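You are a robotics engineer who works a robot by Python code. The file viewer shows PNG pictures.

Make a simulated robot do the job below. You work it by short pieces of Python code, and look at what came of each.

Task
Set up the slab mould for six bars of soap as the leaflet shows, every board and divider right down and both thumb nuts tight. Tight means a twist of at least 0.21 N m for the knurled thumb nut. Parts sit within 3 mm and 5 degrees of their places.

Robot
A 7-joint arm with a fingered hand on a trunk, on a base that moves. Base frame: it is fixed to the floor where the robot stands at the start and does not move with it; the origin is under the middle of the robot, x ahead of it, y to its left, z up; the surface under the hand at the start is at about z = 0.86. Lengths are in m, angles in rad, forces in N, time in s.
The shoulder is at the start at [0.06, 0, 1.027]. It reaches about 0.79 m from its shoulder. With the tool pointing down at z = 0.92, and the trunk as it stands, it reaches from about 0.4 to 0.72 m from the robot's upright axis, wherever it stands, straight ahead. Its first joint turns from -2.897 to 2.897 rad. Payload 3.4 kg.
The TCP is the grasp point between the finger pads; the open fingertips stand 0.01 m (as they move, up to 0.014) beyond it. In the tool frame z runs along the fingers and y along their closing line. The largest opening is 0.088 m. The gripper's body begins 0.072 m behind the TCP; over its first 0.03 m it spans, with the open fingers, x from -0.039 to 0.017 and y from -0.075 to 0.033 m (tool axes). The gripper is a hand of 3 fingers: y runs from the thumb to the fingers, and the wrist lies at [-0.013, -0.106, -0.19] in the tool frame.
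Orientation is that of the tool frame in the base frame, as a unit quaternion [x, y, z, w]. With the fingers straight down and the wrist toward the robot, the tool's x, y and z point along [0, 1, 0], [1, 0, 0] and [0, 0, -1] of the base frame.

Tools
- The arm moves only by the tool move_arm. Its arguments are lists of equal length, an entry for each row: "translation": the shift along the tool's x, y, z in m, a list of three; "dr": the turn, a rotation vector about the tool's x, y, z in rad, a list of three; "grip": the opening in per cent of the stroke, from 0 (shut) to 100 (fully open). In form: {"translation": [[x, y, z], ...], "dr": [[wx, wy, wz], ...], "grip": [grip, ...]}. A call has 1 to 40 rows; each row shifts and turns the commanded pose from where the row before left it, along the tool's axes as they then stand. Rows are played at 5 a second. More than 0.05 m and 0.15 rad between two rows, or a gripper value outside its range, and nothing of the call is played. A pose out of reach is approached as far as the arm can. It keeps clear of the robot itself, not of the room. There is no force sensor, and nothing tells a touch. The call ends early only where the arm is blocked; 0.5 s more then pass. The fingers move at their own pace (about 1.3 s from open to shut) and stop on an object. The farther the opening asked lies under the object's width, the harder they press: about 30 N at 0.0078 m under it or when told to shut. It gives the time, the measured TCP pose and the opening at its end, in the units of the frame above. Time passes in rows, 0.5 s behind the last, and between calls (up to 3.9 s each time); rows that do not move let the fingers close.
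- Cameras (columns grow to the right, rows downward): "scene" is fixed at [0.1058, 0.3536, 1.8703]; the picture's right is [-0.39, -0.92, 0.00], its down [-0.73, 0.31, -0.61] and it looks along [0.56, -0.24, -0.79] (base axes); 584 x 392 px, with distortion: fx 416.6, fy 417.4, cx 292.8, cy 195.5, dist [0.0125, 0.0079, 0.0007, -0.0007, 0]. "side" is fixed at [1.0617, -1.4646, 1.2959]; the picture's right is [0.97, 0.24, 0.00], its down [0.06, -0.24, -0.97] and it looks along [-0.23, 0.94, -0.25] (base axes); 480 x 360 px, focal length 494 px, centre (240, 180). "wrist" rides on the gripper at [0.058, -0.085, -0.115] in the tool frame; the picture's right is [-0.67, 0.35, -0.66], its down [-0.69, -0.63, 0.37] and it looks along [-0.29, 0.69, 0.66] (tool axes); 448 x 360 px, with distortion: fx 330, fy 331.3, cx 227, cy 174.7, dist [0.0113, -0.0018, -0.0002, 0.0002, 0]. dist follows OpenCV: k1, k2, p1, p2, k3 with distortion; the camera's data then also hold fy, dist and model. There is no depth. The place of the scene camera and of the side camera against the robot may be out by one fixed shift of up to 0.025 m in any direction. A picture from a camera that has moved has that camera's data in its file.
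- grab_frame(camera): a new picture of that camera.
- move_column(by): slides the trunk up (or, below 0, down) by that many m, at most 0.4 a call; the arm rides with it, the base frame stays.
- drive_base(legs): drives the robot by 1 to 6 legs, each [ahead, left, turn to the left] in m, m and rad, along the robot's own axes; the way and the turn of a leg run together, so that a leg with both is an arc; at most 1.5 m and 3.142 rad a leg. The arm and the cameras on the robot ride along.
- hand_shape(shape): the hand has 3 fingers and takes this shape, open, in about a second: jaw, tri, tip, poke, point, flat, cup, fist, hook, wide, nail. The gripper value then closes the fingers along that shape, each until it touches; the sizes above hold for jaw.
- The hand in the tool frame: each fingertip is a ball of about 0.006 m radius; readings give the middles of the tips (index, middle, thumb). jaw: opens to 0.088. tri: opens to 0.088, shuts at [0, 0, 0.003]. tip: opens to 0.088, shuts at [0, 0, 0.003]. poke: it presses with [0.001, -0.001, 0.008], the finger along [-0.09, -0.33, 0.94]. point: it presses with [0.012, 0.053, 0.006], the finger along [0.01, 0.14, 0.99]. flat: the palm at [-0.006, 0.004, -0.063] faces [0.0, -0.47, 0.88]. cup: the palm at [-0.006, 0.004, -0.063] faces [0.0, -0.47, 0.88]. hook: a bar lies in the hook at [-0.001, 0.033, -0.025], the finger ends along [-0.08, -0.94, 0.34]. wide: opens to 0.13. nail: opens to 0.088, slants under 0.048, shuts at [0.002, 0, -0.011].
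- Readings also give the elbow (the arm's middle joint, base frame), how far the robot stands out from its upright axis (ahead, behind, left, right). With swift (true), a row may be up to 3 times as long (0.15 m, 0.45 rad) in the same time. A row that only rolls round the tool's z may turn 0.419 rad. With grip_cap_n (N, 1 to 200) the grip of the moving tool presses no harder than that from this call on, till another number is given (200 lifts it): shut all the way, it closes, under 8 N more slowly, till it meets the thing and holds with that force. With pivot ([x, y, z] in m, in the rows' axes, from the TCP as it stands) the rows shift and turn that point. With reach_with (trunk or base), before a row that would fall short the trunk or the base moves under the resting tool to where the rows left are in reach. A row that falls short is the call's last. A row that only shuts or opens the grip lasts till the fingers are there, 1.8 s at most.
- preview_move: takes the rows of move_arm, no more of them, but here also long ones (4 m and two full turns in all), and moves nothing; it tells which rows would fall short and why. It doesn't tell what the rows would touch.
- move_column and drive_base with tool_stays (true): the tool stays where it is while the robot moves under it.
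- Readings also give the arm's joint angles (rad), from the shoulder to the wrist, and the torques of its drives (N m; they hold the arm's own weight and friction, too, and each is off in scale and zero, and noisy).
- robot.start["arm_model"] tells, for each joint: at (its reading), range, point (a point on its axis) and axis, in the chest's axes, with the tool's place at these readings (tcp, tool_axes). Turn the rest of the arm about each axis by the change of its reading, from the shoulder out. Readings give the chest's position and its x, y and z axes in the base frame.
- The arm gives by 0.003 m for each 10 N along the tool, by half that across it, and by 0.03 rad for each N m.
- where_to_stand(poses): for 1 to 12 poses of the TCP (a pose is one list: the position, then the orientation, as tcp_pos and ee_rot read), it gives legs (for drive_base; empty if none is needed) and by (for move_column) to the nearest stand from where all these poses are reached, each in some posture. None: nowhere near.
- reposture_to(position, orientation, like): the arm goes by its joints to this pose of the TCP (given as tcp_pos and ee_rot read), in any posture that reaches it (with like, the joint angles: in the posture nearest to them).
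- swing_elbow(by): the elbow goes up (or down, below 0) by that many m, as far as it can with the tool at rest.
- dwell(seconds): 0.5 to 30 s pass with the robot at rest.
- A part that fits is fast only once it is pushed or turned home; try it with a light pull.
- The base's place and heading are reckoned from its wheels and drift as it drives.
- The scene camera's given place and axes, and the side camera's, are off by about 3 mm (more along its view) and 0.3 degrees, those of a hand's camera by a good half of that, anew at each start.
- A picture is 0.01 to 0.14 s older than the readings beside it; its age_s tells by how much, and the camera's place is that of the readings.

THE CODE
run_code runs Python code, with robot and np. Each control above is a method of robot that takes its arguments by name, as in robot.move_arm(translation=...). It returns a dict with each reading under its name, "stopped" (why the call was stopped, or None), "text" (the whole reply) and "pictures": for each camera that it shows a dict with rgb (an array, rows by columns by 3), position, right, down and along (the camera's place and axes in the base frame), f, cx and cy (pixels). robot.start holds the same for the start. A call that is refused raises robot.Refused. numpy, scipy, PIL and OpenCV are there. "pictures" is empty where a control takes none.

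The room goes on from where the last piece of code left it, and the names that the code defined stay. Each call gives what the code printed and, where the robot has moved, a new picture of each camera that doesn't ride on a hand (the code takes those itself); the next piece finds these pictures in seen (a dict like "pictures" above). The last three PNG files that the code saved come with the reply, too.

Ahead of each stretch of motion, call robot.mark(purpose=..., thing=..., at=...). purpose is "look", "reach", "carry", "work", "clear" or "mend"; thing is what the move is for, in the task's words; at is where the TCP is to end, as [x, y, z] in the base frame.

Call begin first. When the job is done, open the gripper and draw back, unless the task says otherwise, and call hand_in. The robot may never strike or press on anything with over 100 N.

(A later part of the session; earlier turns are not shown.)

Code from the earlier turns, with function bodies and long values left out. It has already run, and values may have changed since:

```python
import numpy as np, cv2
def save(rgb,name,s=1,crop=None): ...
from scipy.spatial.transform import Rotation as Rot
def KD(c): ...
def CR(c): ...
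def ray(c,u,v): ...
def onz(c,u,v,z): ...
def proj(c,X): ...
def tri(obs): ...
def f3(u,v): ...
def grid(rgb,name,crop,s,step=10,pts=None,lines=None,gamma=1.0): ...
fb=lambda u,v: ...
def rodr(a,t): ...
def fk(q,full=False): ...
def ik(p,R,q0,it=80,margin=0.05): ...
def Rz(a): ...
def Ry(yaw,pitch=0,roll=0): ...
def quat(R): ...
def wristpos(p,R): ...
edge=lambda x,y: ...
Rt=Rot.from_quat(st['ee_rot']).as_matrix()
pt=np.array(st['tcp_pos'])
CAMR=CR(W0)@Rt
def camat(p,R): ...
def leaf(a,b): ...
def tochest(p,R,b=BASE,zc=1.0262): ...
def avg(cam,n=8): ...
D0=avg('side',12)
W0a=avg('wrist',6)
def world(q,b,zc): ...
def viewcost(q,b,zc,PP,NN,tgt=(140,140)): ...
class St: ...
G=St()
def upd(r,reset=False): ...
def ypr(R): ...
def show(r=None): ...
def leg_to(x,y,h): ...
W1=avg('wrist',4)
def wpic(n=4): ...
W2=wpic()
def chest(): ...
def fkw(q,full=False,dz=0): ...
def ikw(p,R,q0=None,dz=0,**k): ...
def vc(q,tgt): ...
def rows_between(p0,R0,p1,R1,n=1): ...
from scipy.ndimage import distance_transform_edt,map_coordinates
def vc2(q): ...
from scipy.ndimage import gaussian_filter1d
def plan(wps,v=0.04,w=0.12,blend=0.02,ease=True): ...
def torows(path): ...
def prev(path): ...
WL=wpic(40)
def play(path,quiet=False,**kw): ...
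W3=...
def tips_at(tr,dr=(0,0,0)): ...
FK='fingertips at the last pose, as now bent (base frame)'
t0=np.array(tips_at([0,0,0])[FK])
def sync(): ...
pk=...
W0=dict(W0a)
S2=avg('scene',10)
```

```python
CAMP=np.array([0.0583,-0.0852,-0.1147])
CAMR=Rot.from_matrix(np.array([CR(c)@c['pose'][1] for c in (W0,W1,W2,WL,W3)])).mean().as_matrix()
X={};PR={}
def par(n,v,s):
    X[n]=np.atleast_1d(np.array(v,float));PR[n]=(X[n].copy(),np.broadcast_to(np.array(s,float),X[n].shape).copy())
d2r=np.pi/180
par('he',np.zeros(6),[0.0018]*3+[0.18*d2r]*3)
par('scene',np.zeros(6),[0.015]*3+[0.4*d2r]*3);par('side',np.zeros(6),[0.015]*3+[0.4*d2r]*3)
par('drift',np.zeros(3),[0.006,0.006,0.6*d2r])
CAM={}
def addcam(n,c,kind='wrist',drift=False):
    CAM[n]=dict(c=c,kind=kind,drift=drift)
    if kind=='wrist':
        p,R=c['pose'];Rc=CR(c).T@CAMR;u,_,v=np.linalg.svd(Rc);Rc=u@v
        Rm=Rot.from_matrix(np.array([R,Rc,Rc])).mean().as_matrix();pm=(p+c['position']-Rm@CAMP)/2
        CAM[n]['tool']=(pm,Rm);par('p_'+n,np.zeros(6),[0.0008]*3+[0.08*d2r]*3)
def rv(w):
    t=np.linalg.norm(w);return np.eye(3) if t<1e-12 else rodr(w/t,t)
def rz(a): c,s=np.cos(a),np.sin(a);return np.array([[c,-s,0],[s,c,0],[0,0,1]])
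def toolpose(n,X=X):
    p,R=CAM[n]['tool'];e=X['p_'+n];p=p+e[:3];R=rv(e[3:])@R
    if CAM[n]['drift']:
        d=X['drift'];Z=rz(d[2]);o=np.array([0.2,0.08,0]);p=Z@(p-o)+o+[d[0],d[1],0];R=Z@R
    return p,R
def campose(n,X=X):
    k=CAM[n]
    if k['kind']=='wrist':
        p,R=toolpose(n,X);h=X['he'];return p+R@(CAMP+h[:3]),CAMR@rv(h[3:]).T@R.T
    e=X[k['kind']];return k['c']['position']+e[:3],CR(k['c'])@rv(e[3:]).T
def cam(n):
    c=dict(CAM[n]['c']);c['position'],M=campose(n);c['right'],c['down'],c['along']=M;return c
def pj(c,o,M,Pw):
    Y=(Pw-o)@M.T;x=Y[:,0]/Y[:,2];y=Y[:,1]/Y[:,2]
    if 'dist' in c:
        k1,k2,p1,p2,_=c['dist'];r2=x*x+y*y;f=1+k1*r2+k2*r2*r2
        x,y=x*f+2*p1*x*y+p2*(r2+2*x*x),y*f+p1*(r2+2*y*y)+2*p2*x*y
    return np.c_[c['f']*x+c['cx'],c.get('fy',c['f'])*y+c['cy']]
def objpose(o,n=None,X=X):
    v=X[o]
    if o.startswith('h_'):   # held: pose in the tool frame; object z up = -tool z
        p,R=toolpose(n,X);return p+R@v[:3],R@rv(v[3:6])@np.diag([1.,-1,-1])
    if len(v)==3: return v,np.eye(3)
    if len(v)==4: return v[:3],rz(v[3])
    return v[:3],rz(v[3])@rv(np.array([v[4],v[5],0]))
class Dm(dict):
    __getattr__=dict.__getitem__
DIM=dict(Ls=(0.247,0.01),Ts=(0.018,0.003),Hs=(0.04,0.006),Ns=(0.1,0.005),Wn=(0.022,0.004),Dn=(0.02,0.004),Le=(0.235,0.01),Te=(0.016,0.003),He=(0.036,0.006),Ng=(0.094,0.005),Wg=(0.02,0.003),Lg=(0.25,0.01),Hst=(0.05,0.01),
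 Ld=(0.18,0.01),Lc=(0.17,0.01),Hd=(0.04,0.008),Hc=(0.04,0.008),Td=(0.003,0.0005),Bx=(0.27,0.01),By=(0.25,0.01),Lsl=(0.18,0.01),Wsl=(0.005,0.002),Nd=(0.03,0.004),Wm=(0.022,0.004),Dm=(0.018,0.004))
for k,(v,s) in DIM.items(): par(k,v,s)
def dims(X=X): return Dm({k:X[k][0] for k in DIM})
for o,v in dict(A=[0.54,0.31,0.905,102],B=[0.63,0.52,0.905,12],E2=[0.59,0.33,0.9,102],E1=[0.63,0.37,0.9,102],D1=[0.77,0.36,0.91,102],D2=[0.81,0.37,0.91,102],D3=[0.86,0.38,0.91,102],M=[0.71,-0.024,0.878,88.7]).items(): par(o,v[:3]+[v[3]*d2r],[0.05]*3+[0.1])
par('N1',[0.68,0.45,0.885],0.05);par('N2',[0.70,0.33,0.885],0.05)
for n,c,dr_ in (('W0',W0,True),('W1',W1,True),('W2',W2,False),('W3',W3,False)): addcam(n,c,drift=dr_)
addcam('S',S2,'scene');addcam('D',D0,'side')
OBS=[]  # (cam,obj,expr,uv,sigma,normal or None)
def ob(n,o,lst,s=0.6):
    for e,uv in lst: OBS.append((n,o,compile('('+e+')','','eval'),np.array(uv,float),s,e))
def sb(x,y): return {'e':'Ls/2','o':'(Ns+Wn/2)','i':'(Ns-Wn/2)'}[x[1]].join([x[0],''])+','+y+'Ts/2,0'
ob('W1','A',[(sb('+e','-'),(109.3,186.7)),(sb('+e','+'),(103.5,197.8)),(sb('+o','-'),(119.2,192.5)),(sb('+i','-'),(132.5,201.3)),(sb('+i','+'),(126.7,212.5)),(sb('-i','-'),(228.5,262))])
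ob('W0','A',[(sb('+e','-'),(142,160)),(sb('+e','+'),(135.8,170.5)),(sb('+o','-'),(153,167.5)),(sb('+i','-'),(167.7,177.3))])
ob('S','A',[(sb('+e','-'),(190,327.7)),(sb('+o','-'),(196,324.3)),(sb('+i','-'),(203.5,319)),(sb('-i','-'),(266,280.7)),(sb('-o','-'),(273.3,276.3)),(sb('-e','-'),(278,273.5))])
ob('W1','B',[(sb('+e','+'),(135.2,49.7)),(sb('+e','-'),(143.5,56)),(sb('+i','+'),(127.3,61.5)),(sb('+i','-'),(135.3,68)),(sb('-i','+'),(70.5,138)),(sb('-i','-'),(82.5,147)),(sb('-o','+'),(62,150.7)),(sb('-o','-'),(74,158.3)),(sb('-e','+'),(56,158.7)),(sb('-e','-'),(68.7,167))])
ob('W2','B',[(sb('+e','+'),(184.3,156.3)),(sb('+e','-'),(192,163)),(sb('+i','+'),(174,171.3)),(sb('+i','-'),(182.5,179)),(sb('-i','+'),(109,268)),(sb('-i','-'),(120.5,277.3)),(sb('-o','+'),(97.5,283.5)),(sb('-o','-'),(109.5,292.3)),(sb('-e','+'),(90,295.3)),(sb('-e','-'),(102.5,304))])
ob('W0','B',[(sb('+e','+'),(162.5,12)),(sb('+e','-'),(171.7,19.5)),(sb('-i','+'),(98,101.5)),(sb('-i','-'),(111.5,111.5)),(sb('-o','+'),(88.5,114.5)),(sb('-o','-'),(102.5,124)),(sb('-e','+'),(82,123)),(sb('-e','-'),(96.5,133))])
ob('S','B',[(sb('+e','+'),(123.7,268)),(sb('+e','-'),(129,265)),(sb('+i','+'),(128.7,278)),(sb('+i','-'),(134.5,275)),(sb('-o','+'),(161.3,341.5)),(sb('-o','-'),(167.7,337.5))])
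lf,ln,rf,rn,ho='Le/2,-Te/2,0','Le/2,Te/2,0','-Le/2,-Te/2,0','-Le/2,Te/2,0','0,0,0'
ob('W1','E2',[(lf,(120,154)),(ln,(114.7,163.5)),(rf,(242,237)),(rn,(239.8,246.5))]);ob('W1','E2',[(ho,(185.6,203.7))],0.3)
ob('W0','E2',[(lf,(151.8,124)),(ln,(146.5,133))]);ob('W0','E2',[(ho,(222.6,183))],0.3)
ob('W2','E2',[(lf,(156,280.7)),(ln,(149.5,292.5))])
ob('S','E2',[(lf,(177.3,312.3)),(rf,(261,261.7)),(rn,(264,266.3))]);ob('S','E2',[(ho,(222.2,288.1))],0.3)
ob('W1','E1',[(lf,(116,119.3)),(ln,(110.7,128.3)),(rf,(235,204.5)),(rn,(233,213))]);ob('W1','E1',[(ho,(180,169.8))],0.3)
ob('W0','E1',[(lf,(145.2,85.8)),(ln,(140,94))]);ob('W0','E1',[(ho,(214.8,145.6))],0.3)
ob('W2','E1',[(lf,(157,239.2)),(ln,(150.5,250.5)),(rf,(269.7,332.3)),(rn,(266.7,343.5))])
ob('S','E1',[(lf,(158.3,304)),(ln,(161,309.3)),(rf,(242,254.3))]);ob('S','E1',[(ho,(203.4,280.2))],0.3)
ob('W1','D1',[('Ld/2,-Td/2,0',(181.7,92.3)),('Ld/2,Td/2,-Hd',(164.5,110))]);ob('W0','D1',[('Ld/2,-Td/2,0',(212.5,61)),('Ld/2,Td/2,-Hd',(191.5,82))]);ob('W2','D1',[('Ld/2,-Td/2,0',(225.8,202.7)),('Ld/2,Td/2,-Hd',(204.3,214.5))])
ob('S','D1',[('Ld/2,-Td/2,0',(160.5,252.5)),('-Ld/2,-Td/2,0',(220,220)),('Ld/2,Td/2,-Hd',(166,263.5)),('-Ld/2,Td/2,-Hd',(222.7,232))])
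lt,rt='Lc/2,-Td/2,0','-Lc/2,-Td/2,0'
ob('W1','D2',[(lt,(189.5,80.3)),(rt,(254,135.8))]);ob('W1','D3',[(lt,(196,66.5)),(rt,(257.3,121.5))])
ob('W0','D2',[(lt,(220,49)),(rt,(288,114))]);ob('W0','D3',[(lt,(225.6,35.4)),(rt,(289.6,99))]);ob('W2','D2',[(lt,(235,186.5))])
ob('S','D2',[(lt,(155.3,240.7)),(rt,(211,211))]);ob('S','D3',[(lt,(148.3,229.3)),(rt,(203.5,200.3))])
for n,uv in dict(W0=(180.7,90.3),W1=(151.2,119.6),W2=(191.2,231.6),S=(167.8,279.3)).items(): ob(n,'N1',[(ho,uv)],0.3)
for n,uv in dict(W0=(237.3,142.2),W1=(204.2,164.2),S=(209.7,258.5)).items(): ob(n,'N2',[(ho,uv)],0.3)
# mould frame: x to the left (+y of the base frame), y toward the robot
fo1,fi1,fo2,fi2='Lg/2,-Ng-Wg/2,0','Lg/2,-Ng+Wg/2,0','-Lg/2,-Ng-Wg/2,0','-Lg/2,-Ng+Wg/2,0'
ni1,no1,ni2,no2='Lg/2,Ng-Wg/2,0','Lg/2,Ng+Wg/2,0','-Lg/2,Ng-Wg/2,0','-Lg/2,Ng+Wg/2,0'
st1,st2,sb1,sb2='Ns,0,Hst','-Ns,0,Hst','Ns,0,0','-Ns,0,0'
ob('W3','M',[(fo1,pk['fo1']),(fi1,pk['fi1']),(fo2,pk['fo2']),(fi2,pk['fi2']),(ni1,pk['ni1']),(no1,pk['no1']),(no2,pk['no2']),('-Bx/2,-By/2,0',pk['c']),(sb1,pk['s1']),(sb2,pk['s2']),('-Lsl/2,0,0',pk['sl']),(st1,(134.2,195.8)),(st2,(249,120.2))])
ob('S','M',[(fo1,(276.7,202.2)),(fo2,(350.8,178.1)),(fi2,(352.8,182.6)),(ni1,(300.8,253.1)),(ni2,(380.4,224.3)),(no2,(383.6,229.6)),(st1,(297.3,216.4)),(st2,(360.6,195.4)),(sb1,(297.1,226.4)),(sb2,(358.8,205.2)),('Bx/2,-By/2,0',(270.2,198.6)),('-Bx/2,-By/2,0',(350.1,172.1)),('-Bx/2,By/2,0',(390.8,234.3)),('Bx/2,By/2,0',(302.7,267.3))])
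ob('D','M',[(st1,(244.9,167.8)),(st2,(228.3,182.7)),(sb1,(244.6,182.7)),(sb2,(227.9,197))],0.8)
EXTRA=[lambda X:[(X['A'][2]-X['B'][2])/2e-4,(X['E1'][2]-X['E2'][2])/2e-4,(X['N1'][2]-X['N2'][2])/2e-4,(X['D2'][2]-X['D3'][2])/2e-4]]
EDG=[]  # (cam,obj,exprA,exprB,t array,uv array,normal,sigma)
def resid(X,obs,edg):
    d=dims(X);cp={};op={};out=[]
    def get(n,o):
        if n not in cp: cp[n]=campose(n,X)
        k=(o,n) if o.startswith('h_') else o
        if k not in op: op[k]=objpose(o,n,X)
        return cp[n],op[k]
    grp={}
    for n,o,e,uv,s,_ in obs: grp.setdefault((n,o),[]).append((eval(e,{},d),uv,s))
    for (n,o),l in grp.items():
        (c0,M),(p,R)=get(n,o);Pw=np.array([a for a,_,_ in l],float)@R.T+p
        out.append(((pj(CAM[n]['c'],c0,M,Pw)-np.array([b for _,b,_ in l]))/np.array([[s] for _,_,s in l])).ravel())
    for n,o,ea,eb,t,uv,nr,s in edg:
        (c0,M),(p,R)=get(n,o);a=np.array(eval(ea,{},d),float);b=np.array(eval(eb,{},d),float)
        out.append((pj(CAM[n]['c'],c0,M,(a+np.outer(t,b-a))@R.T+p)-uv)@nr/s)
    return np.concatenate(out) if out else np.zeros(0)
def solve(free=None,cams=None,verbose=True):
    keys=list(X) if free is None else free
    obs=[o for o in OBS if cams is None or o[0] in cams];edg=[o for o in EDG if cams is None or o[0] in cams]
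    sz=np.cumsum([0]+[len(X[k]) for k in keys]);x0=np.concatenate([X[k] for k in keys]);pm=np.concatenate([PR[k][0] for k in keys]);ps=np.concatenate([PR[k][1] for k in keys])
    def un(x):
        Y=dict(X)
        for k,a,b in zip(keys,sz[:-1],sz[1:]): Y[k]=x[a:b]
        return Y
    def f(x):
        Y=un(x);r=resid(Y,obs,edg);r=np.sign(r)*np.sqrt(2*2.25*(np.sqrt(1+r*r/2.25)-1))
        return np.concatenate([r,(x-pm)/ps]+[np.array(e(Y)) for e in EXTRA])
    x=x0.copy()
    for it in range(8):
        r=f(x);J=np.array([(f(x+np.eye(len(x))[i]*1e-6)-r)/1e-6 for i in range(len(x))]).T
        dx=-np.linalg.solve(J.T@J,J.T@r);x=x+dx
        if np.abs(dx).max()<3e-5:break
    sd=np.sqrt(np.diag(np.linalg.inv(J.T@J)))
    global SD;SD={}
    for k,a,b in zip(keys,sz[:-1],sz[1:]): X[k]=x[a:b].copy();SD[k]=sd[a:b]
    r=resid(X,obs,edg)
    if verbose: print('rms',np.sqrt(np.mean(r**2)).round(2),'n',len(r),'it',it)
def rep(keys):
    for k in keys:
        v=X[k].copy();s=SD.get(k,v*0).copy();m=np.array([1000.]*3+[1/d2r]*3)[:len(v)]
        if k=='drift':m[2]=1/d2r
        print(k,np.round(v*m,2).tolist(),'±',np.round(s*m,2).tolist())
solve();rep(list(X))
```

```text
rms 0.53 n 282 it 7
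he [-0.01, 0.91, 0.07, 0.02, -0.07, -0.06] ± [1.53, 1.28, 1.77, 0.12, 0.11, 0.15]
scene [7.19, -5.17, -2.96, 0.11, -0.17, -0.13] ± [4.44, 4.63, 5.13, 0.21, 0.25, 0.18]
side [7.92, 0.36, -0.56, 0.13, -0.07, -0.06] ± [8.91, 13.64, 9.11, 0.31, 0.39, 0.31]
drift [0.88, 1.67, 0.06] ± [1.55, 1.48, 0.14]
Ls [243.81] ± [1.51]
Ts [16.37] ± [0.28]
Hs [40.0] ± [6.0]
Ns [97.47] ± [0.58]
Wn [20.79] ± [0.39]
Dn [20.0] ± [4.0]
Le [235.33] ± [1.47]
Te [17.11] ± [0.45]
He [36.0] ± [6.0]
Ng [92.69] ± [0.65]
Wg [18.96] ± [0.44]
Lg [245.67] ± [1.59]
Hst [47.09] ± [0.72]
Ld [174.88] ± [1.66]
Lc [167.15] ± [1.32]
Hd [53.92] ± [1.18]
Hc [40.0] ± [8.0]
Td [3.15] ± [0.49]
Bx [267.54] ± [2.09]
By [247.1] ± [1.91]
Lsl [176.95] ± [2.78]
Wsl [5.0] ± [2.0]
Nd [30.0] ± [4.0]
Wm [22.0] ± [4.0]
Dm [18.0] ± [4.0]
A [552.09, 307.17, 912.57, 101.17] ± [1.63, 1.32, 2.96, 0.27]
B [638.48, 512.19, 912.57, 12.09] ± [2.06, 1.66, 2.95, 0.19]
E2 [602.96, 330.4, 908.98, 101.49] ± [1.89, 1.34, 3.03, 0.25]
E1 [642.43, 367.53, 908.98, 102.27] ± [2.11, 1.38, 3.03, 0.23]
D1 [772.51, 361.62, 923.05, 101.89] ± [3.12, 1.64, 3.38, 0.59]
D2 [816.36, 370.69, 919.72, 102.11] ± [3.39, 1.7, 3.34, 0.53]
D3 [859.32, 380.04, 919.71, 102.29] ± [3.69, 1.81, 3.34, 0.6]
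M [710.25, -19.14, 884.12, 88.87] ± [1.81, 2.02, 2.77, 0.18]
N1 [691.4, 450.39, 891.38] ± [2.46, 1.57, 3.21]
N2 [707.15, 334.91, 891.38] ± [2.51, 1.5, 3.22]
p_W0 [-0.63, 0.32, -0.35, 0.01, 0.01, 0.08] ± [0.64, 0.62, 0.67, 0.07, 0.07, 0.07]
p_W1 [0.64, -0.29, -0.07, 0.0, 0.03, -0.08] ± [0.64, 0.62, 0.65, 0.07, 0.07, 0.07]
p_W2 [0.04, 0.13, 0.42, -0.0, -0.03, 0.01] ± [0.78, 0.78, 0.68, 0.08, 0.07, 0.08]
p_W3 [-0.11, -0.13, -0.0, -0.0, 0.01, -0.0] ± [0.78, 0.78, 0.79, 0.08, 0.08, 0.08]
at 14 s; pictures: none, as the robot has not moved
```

```python
print('rim inner',tri([(cam('W0'),30.5,131.5),(cam('W1'),12,165.3),(cam('W2'),42.5,300),(cam('S'),156.5,367)]))
for uv in [(50,183),(130,231),(214,281)]: print([onz(cam('W1'),*uv,z) for z in (0.885,0.89)])
print('side view of rim',[ (lambda o,d:o+d*(0.2-o[1])/d[1])(*ray(cam('D'),*uv)) for uv in [(260,172.8),(260,178.8)]])
def gp(gap): return 100*gap/0.088
pA=X['A'][:3].copy();yA=X['A'][3]/d2r-90
p2=pA+[0,0,0.045]
path=plan([(p2+[0.025,-0.03,0.04],Ry(yA-14),gp(0.045)),(p2,Ry(yA),gp(0.034))],v=0.035,w=0.13)
prev(path)
full=path+[(pA+[0,0,-0.01],Ry(yA),gp(0.034)),(pA+[0,0,0.07],Ry(yA),gp(0.034)),(np.array([0.803,-0.021,0.99]),Ry(-1),gp(0.034)),(np.array([0.803,-0.021,0.91]),Ry(-1),gp(0.034))]
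prev(full)
```

```text
rim inner (array([0.4903, 0.5218, 0.8859]), [np.float64(0.0009402294674398334), np.float64(0.0007197994658122345), np.float64(0.0005011356164548095), np.float64(0.0013072093818694195)])
[array([0.504 , 0.4803, 0.885 ]), array([0.5016, 0.48  , 0.89  ])]
[array([0.5246, 0.3675, 0.885 ]), array([0.5219, 0.3686, 0.89  ])]
[array([0.553 , 0.2168, 0.885 ]), array([0.55  , 0.2197, 0.89  ])]
side view of rim [array([0.7396, 0.2   , 0.8881]), array([0.7399, 0.2   , 0.8663])]
14 rows: every row is in reach
fingertips at the last pose, as now bent (base frame): [[0.599, 0.322, 0.956], [0.603, 0.309, 0.955], [0.503, 0.298, 0.957]]
18 rows: every row is in reach
fingertips at the last pose, as now bent (base frame): [[0.852, -0.016, 0.908], [0.853, -0.03, 0.907], [0.753, -0.02, 0.909]]
at 14 s; pictures: scene, side
```

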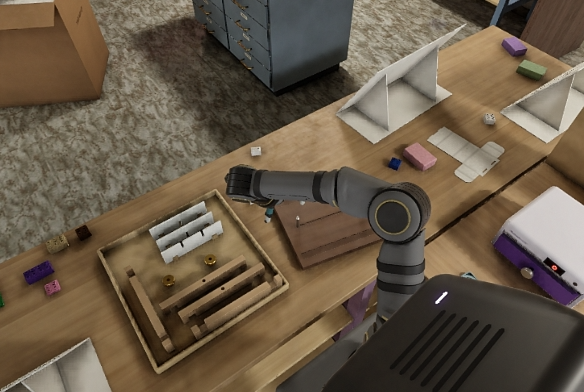

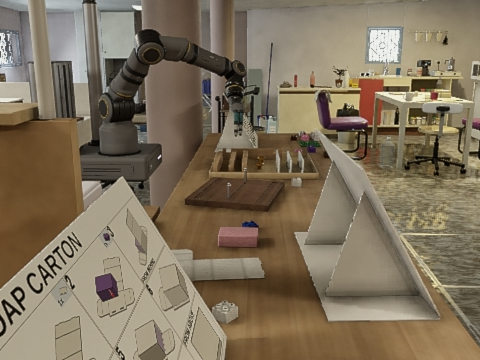

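```python
robot.mark(purpose='reach',thing='side board',at=p2.tolist())
play(path);print(G.r['fingertips']);W4=wpic(8);addcam('W4',W4)
def box(L,T,H): 
    return [(f'{-1}*{L}/2,{y}*{T}/2,{z}',f'{L}/2,{y}*{T}/2,{z}') for y in(-1,1) for z in('0','-'+H)]+[(f'{x}*{L}/2,-{T}/2,{z}',f'{x}*{L}/2,{T}/2,{z}') for x in(-1,1) for z in('0','-'+H)]+[(f'{x}*{L}/2,{y}*{T}/2,0',f'{x}*{L}/2,{y}*{T}/2,-{H}') for x in(-1,1) for y in(-1,1)]
def wire(o):
    o=o[2:] if o.startswith('h_') else o
    if o[0] in 'AB':
        w=box('Ls','Ts','Hs')
        for x in (-1,1):
            for s in (-1,1):
                e=f'{x}*(Ns+{s}*Wn/2)';w+=[(e+',-Ts/2,0',e+',Ts/2,0')]+[(e+f',{y}*Ts/2,0',e+f',{y}*Ts/2,-Dn') for y in(-1,1)]
            w+=[(f'{x}*(Ns-Wn/2),{y}*Ts/2,-Dn',f'{x}*(Ns+Wn/2),{y}*Ts/2,-Dn') for y in(-1,1)]
        return w
    if o[0]=='E':
        w=box('Le','Te','He')
        for x in (-1,1):
            for y in (1,):
                w+=[(f'{x}*(Ng+{s}*Wm/2),{y}*Te/2,-He',f'{x}*(Ng+{s}*Wm/2),{y}*Te/2,-He+Dm') for s in(-1,1)]+[(f'{x}*(Ng-Wm/2),{y}*Te/2,-He+Dm',f'{x}*(Ng+Wm/2),{y}*Te/2,-He+Dm')]
        return w+[('-.003,0,0','.003,0,0'),('0,-.003,0','0,.003,0')]
    if o[:2]=='D1': return box('Ld','Td','Hd')+[(f'{x}*Nd+{s}*.002,Td/2,0',f'{x}*Nd+{s}*.002,Td/2,-Hc/2') for x in(-1,1) for s in(-1,1)]
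    if o[0]=='D': return box('Lc','Td','Hc')+[(f'{s}*.002,Td/2,-Hc',f'{s}*.002,Td/2,-Hc/2') for s in(-1,1)]
    if o[0]=='M':
        return [(fo1,fi1),(fo1,fo2),(fi1,fi2),(fo2,fi2),(ni1,no1),(ni1,ni2),(no1,no2),(ni2,no2),(sb1,st1),(sb2,st2)]+box('Bx','By','0.018')[:8:2]+[(f'-Lsl/2,{s}*Wsl/2,0',f'Lsl/2,{s}*Wsl/2,0') for s in(-1,1)]
    return [('-.003,0,0','.003,0,0'),('0,-.003,0','0,.003,0')]
def lines(n,objs):
    d=dims();c0,M=campose(n);out=[]
    for o in objs:
        p,R=objpose(o,n)
        for a,b in wire(o):
            a=np.array(eval(a,{},d),float);b=np.array(eval(b,{},d),float);Pw=(a+np.outer(np.linspace(0,1,7),b-a))@R.T+p
            ok=(Pw-c0)@M[2]>0.03;uv=pj(CAM[n]['c'],c0,M,Pw)
            out+=[(uv[i],uv[i+1]) for i in range(6) if ok[i] and ok[i+1]]
    return out
def view(n,name,objs=(),crop=None,s=4,step=20,gamma=0.8):
    c=CAM[n]['c'];h,w=c['rgb'].shape[:2];grid(c['rgb'],name,crop or (0,0,w,h),s,step=step,lines=lines(n,objs),gamma=gamma)
view('W4','a.png',['A','B','E1','E2','D1','D2','D3','N1','N2']);view('W4','b.png',crop=(0,0,330,300),s=5,step=10)
D2=avg('side',4);grid(D2['rgb'],'c.png',(150,80,270,190),10)
```

```text
t 17.8 stop None tcp [0.5538 0.3085 0.9584] err mm [1.7143 1.3279 0.8317] ZYX [10.9614 -0.1614 -0.0155] roterr deg [ 0.0158 -0.1614 -0.204 ] gap 0.0341
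  q [ 0.883  0.634  1.518  2.416 -1.702  0.883  1.822] tau [0.17, -3.85, 2.92, -4.18, -0.15, 0.02, 0.06] chest [0.1947, 0.0801, 1.1155] elbow [0.3996, 0.0239, 1.3258]
[[0.0059, 0.0233, 0.0025], [-0.0093, 0.0235, 0.0044], [0.0003, -0.0234, 0.0021]]
at 18 s; pictures: scene, side, a.png, b.png, c.png
```

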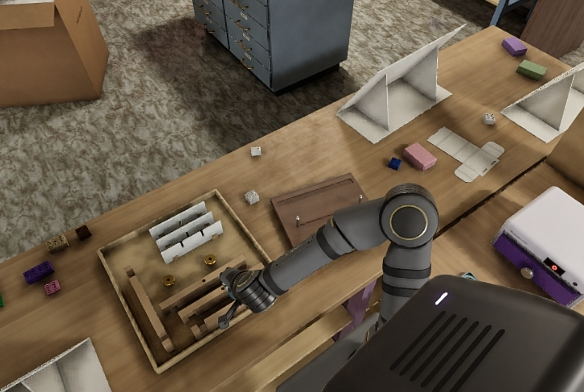

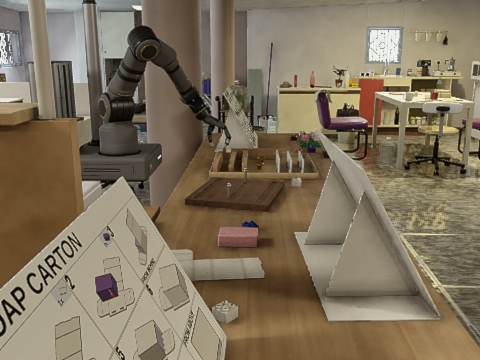

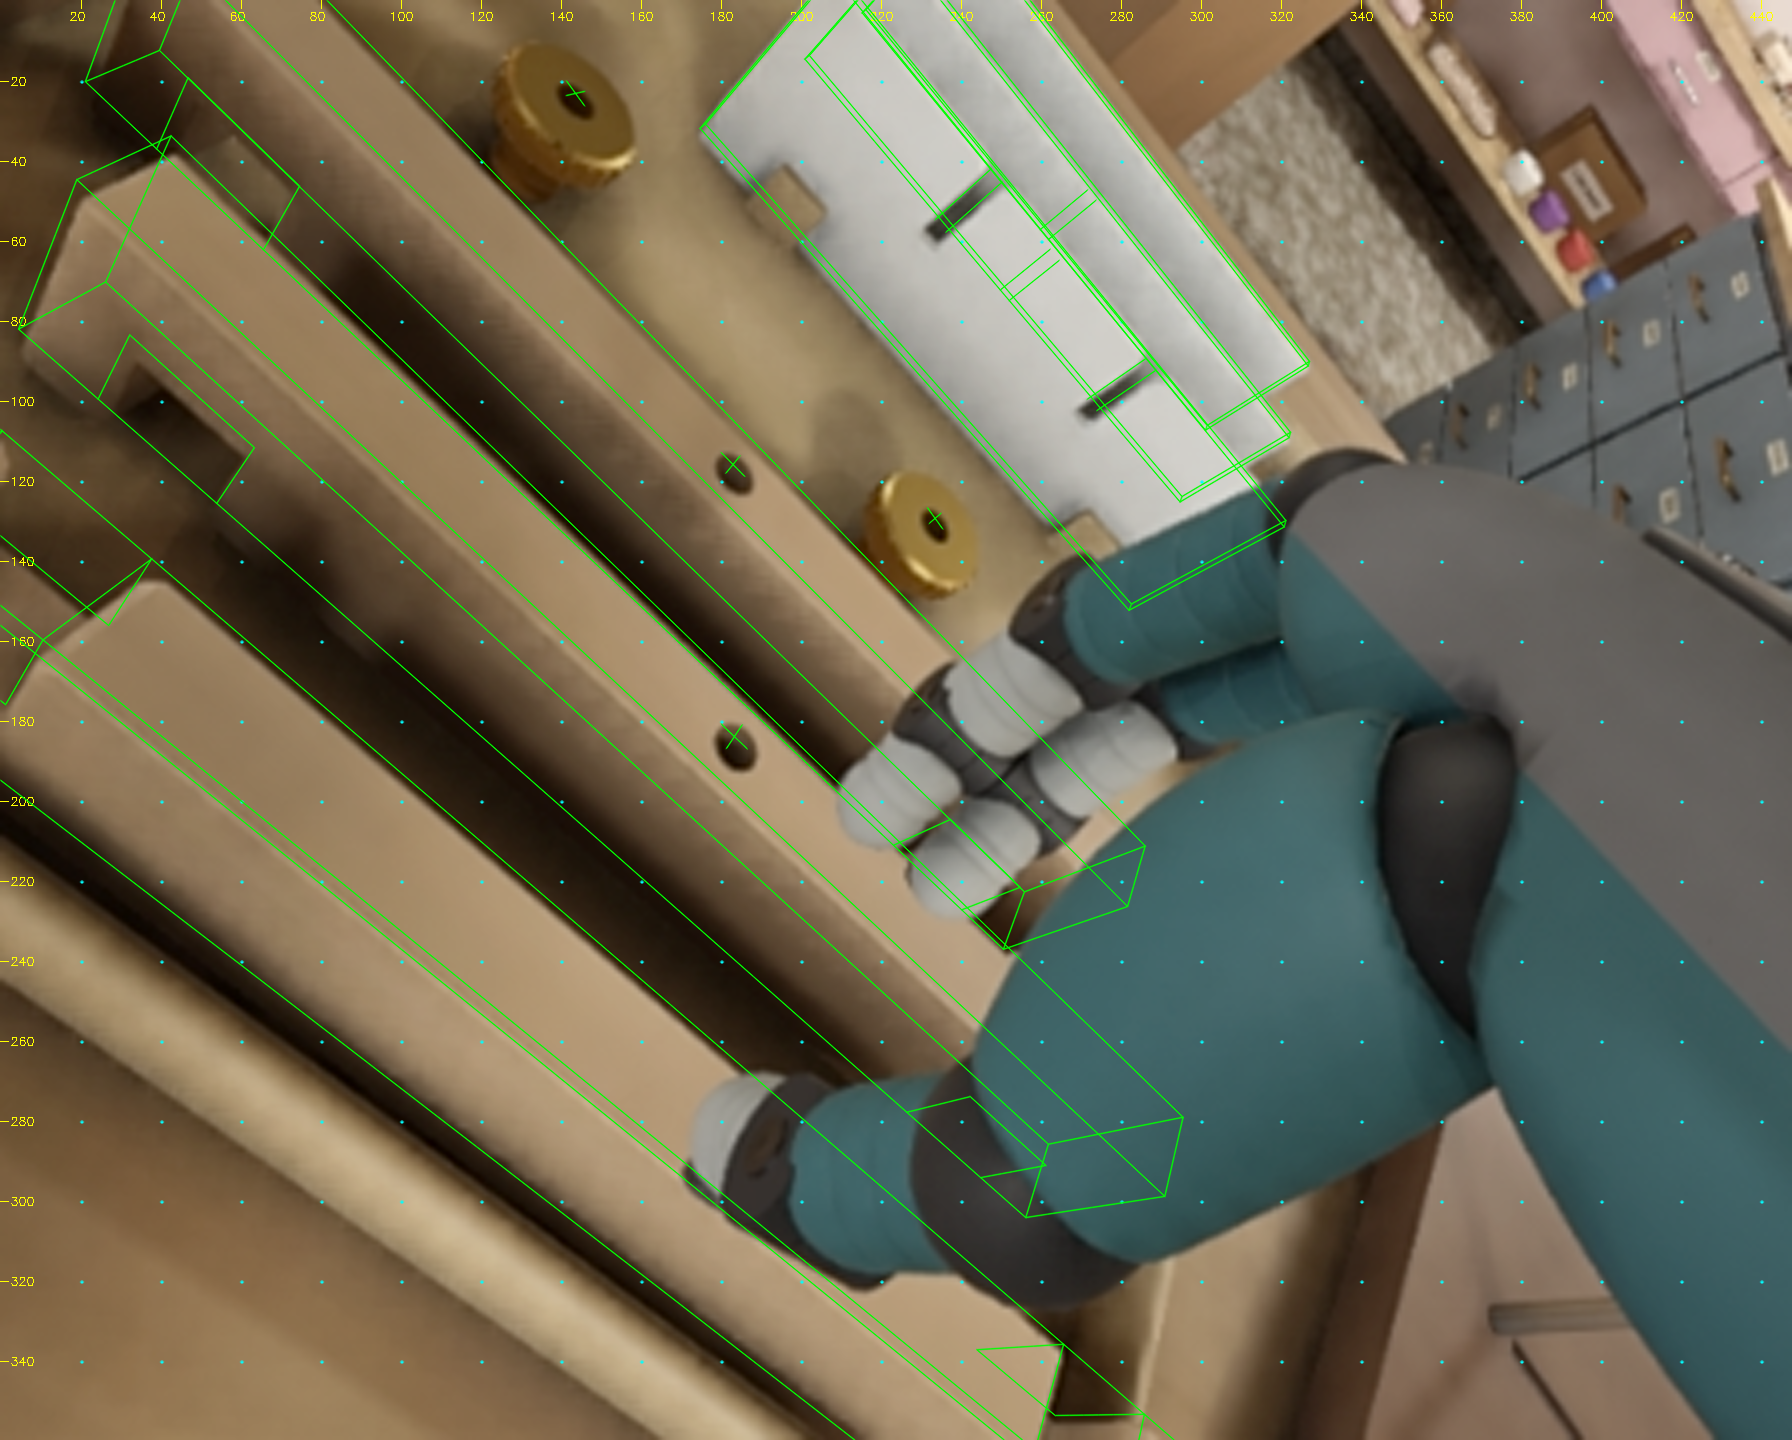

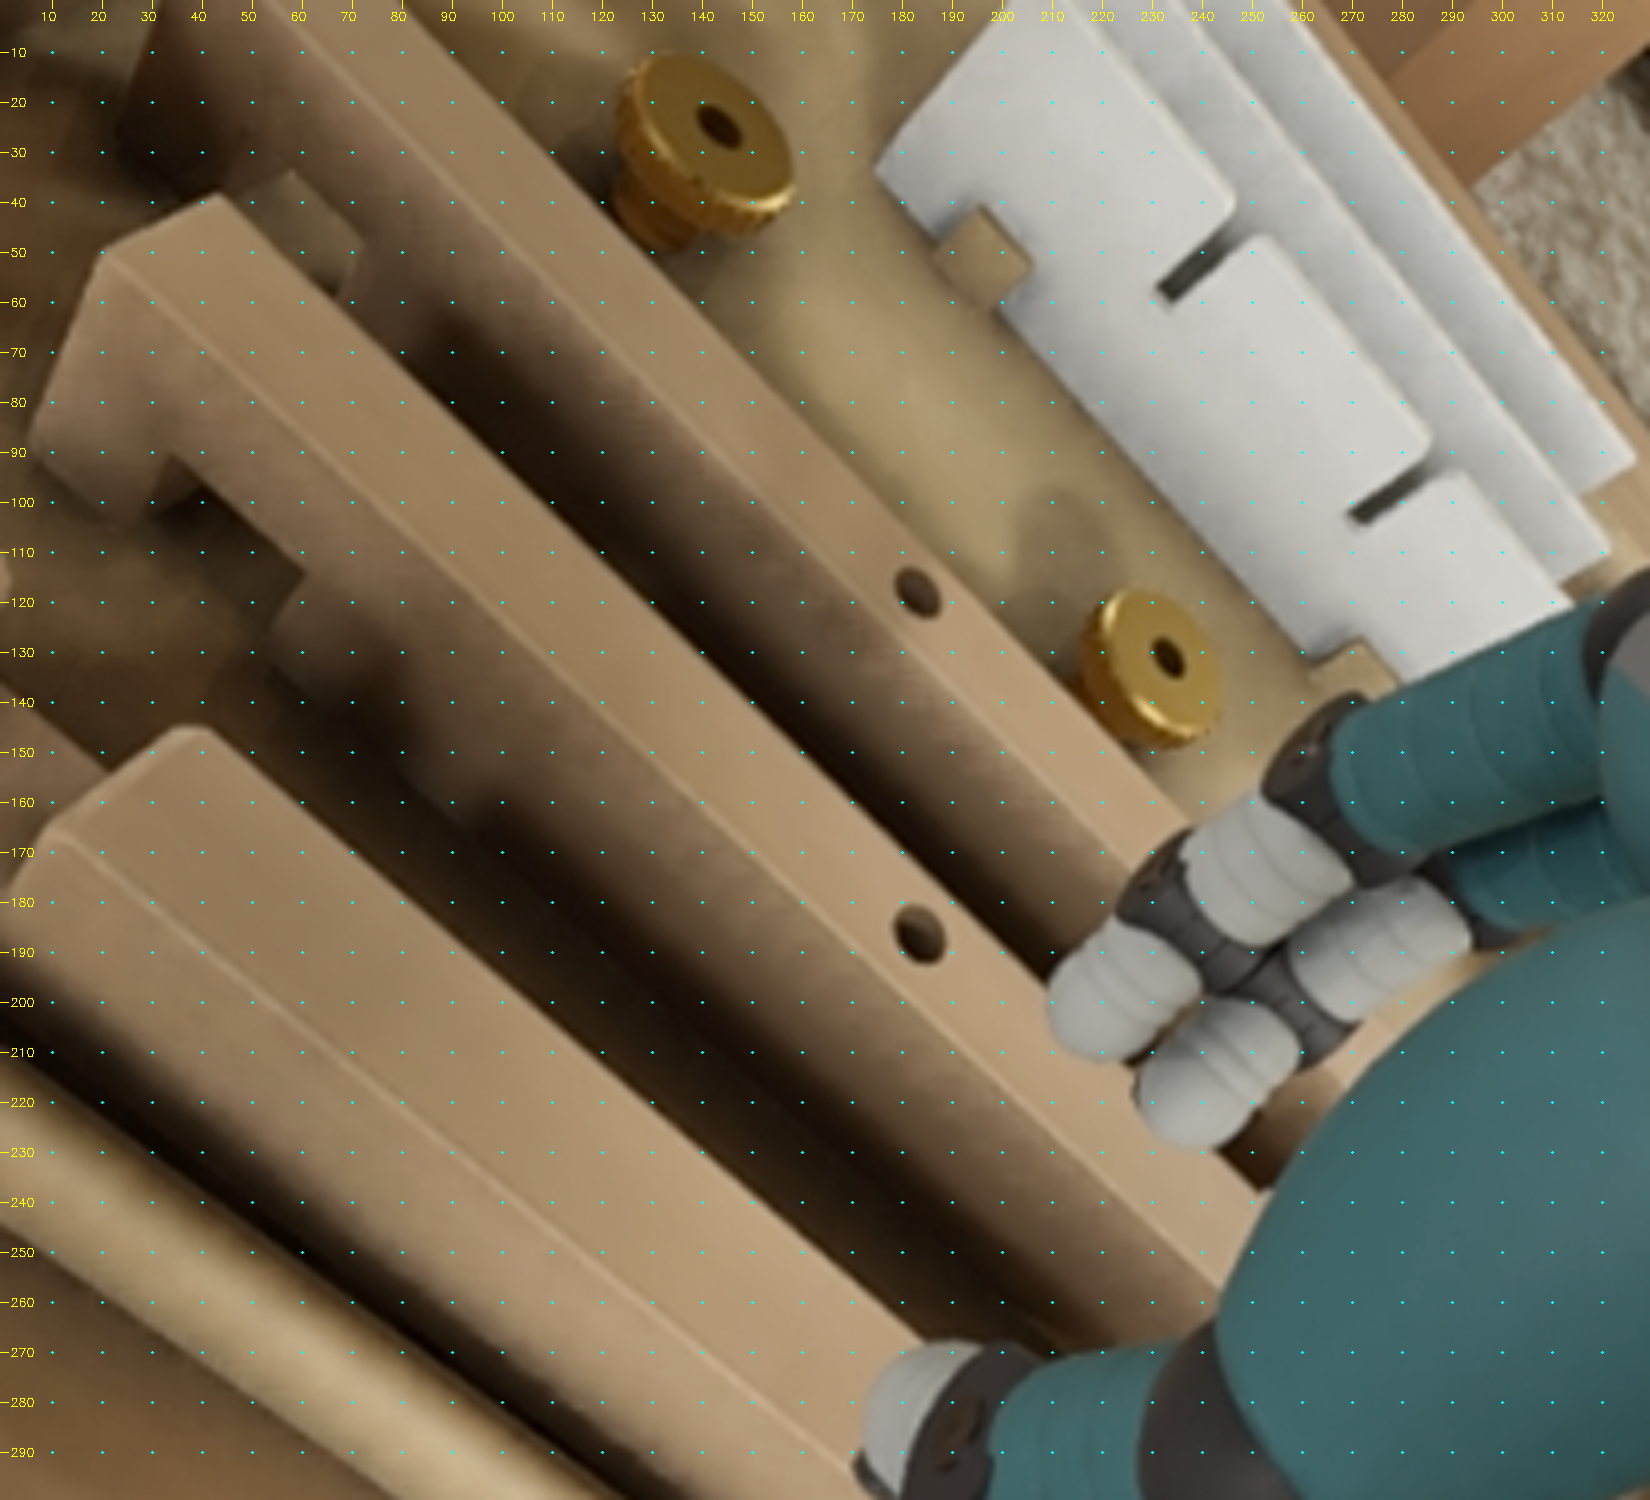

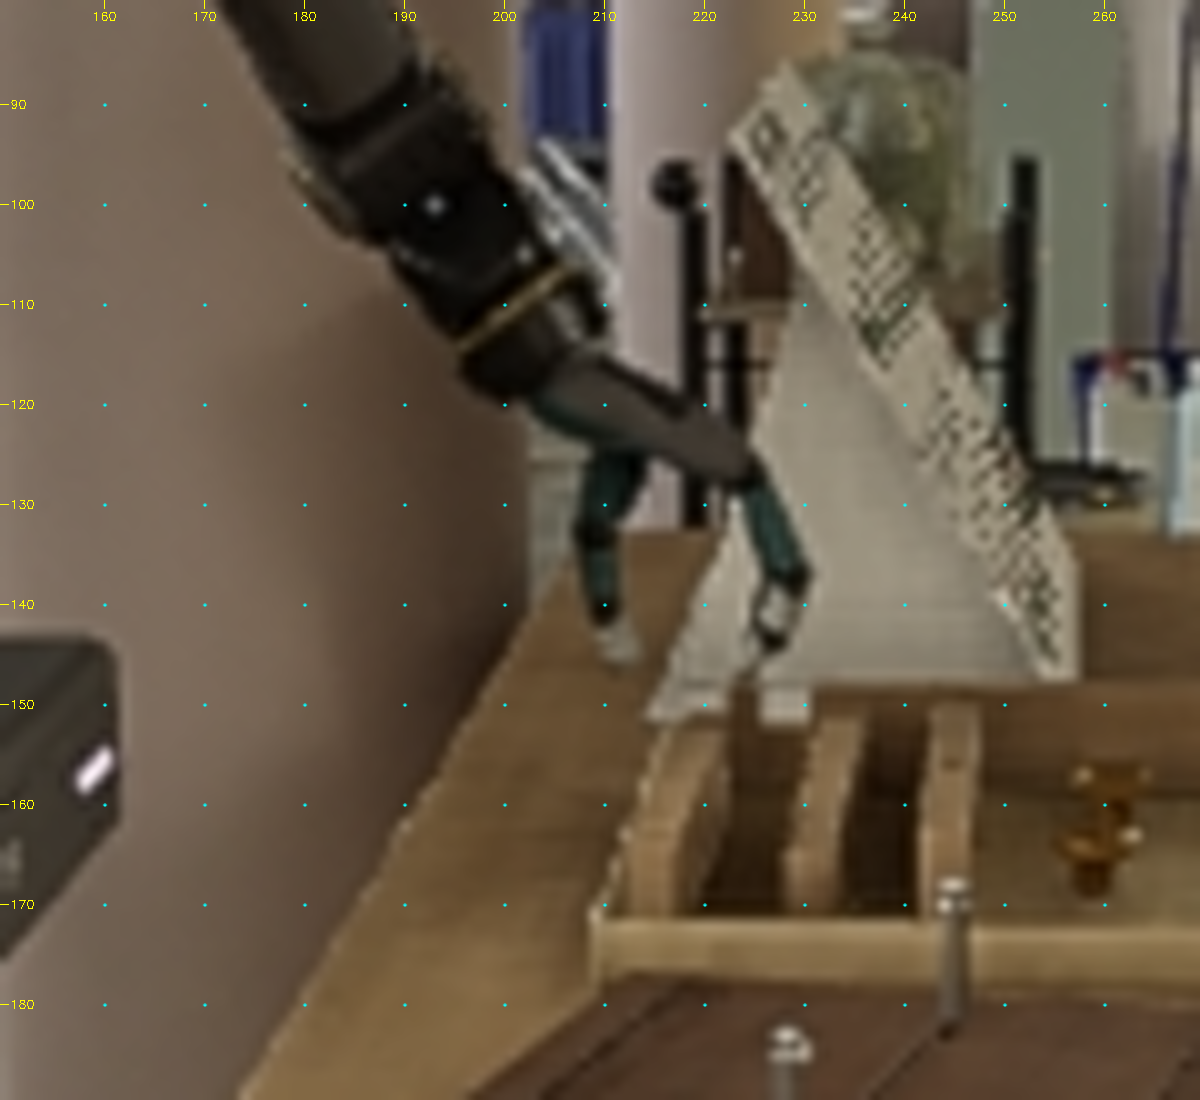

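```python
def meas(n,o,a,b,t0=0.05,t1=0.95,k=3.0,pol=0,ns=10,s=0.6,add=True,thr=2.0,chan=None):
    """edge search along the normal; pol: 0 any, 'r' bright ridge, 'v' dark valley"""
    c=CAM[n]['c'];f=c['f32'];d=dims();c0,M=campose(n);p,R=objpose(o,n)
    A=np.array(eval(a,{},d),float);B=np.array(eval(b,{},d),float);t=np.linspace(t0,t1,ns)
    Pw=(A+np.outer(t,B-A))@R.T+p;uv=pj(c,c0,M,Pw);tg=uv[-1]-uv[0];ln=np.linalg.norm(tg);tg/=ln;nr=np.array([-tg[1],tg[0]])
    ss=np.arange(-k-1,k+1.01,0.25);T=[];U=[];O=[];hw=np.clip(ln/ns/2,0.5,3)
    for ti,q in zip(t,uv):
        if not(2<q[0]<f.shape[1]-3 and 2<q[1]<f.shape[0]-3):continue
        g=q+ss[:,None,None]*nr+np.linspace(-hw,hw,5)[None,:,None]*tg
        pr=np.stack([map_coordinates(f[...,j],[g[...,1],g[...,0]],order=1,mode='nearest').mean(1) for j in range(3)],1)
        if chan is not None: pr=(pr@np.array(chan,float))[:,None]
        if pol in('r','v'): sc=gaussian_filter1d(pr.mean(1),3,order=2)*16*(-1 if pol=='r' else 1)
        else:
            gr=gaussian_filter1d(pr,2,axis=0,order=1)*4;sc=np.linalg.norm(gr,axis=1)/np.sqrt(pr.shape[1]) if pol==0 else pol*gr.mean(1)
        i=4+np.argmax(sc[4:-4])
        if sc[i]<thr or sc[i]<sc[i-1] or sc[i]<sc[i+1]:continue
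        off=ss[i]+0.25*0.5*(sc[i-1]-sc[i+1])/(sc[i-1]-2*sc[i]+sc[i+1]-1e-9)
        T.append(ti);U.append(q+off*nr);O.append(off)
    print(n,o,a,'|',b,np.round(O,1).tolist())
    if add and T: EDG.append((n,o,compile('('+a+')','','eval'),compile('('+b+')','','eval'),np.array(T),np.array(U),nr,s))
ob('W4','N1',[(ho,(143.3,25))],.3);ob('W4','N2',[(ho,(233.4,131.2))],.3);ob('W4','E1',[(ho,(183.2,118.2))],.3);ob('W4','E2',[(ho,(183.4,186.6))],.3)
ob('W4','E2',[(lf,(43.6,37.6)),(ln,(19.5,51.3)),('Le/2,Te/2,-He',(5,90.5)),('Ng+Wm/2,Te/2,-He+Dm',(35,90.5)),('Ng-Wm/2,Te/2,-He+Dm',(61,114.3))],0.8)
ob('W4','D1',[('Ld/2,Td/2,-Hd',(174.3,33.8)),('Nd,Td/2,-Hc/2',(232.3,58.7)),('-Nd,Td/2,-Hc/2',(270.8,103.3))]);ob('W4','D2',[(rt,(322,109.7))]);ob('W4','D3',[(rt,(326.7,91.3))])
ob('W4','A',[(sb('+i','-'),(38.5,143)),(sb('+i','+'),(9.5,164.5))],1.0)
ob('W1','A',[('Ls/2,Ts/2,-Hs',(91,207))],1.0);ob('W1','B',[('-Ls/2,Ts/2,-Hs',(45.5,173)),('-Ls/2,-Ts/2,-Hs',(56.5,179.5)),('-Ns+Wn/2,Ts/2,-Dn',(65,147))],0.8);ob('W2','B',[('-Ls/2,Ts/2,-Hs',(75.5,300.5)),('-Ns+Wn/2,Ts/2,-Dn',(100.5,273.3))],0.8)
solve()
meas('W4','A','-Ls/2,-Ts/2,0','Ls/2,-Ts/2,0',0.55,0.82);meas('W4','A','-Ls/2,Ts/2,0','Ls/2,Ts/2,0',0.57,0.83,pol='r',thr=0.8);meas('W4','A','-Ls/2,-Ts/2,0','Ls/2,-Ts/2,0',0.335,0.35,ns=2,add=False)
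meas('W4','E2','-Le/2,-Te/2,0','Le/2,-Te/2,0',0.45,0.95);meas('W4','E2','-Le/2,Te/2,0','Le/2,Te/2,0',0.35,0.95,pol='r',thr=0.8)
meas('W4','E1','-Le/2,-Te/2,0','Le/2,-Te/2,0',0.3,0.95);meas('W4','E1','-Le/2,Te/2,0','Le/2,Te/2,0',0.3,0.95,pol='r',thr=0.8)
meas('W1','A','-Ls/2,-Ts/2,0','Ls/2,-Ts/2,0',0.18,0.82,k=2);meas('S','A','-Ls/2,-Ts/2,0','Ls/2,-Ts/2,0',0.18,0.82,k=2)
for n in ('W1','S'):
    meas(n,'E2','-Le/2,-Te/2,0','Le/2,-Te/2,0',0.15,0.85,k=2)
solve();rep([k for k in X if not k.startswith('p_')]+['p_W4']);print(toolpose('W4')[0],G.pc)
view('W4','a.png',['A','E1','E2','D1','N1','N2'])
```

```text
rms 0.56 n 326 it 4
W4 A -Ls/2,-Ts/2,0 | Ls/2,-Ts/2,0 [0.5, 0.4, 0.5, 0.5, 0.6, 0.5, 0.6, 0.6, 0.6, 0.7]
W4 A -Ls/2,Ts/2,0 | Ls/2,Ts/2,0 [-1.6, -1.6, -1.6, -1.5, -1.6, -1.5, -1.4, -1.4, -1.6, -1.4]
W4 A -Ls/2,-Ts/2,0 | Ls/2,-Ts/2,0 []
W4 E2 -Le/2,-Te/2,0 | Le/2,-Te/2,0 [0.0, 0.0, -0.0, 0.0, -0.0, -0.1, 0.0, 0.1, -0.1, -0.3]
W4 E2 -Le/2,Te/2,0 | Le/2,Te/2,0 [0.3, 0.3, 0.3, 0.2, 0.2, 0.3, 0.3, 0.4, 0.4, 0.2]
W4 E1 -Le/2,-Te/2,0 | Le/2,-Te/2,0 [-0.3, 0.0, -0.1, -0.2, -0.1, -0.1, 0.3, 0.3, 0.2]
W4 E1 -Le/2,Te/2,0 | Le/2,Te/2,0 [0.0, -0.0, -0.1, -0.1, -0.0, 0.0, 0.1, 0.4, 0.3]
W1 A -Ls/2,-Ts/2,0 | Ls/2,-Ts/2,0 [0.1, 0.3, 0.3, 0.4, 0.4, 0.5, 0.5, 0.5, 0.5, 0.5]
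S A -Ls/2,-Ts/2,0 | Ls/2,-Ts/2,0 [0.2, 0.2, 0.3, 0.3, 0.3, 0.3, 0.2, 0.2, 0.2, 0.2]
W1 E2 -Le/2,-Te/2,0 | Le/2,-Te/2,0 [-0.7, 0.1, 0.2, 0.3, 0.2, 0.3, 0.2, 0.2, 0.2, 0.2]
S E2 -Le/2,-Te/2,0 | Le/2,-Te/2,0 [0.1, 0.1, 0.1, 0.1, 0.1, 0.1, 0.1, 0.0, 0.0, -0.0]
rms 0.55 n 424 it 2
he [0.19, 1.79, 0.04, 0.09, -0.01, -0.03] ± [1.23, 1.05, 1.77, 0.11, 0.09, 0.14]
scene [6.08, -7.12, -2.03, 0.18, -0.19, -0.12] ± [4.07, 4.37, 4.56, 0.2, 0.24, 0.17]
side [7.89, -0.42, -1.52, 0.11, -0.07, -0.08] ± [8.89, 13.61, 9.04, 0.31, 0.39, 0.31]
drift [0.08, 0.72, 0.09] ± [1.19, 1.16, 0.11]
Ls [244.34] ± [1.03]
Ts [17.17] ± [0.15]
Hs [42.42] ± [1.35]
Ns [97.66] ± [0.42]
Wn [20.74] ± [0.35]
Dn [23.26] ± [1.55]
Le [236.05] ± [0.9]
Te [17.18] ± [0.17]
He [40.69] ± [0.97]
Ng [93.05] ± [0.42]
Wg [19.02] ± [0.43]
Lg [246.27] ± [1.22]
Hst [47.3] ± [0.69]
Ld [174.77] ± [1.12]
Lc [167.86] ± [0.97]
Hd [54.36] ± [0.96]
Hc [44.98] ± [2.11]
Td [3.14] ± [0.48]
Bx [267.99] ± [1.89]
By [247.77] ± [1.64]
Lsl [177.31] ± [2.69]
Wsl [5.0] ± [2.0]
Nd [30.46] ± [0.48]
Wm [18.85] ± [0.61]
Dm [21.27] ± [1.08]
A [552.11, 306.44, 911.25, 101.09] ± [1.1, 1.12, 2.17, 0.19]
B [639.01, 512.0, 911.21, 12.13] ± [1.47, 1.43, 2.17, 0.17]
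E2 [604.09, 329.48, 906.73, 101.47] ± [1.17, 1.15, 2.14, 0.18]
E1 [643.66, 366.89, 906.81, 102.15] ± [1.31, 1.22, 2.15, 0.2]
D1 [773.89, 361.43, 921.05, 101.92] ± [1.96, 1.39, 2.47, 0.54]
D2 [818.23, 369.9, 917.26, 101.89] ± [2.31, 1.48, 2.45, 0.49]
D3 [861.5, 379.45, 917.26, 102.18] ± [2.53, 1.57, 2.45, 0.55]
M [710.67, -20.46, 882.8, 88.83] ± [1.41, 1.41, 2.35, 0.17]
N1 [692.13, 450.18, 889.73] ± [1.53, 1.38, 2.23]
N2 [707.76, 334.2, 889.71] ± [1.53, 1.27, 2.24]
p_W4 [0.23, 0.55, -0.16, 0.01, 0.01, -0.02] ± [0.65, 0.66, 0.67, 0.07, 0.07, 0.07]
[0.5539 0.3094 0.9582] [0.5521 0.3072 0.9576]
at 18 s; pictures: a.png
```

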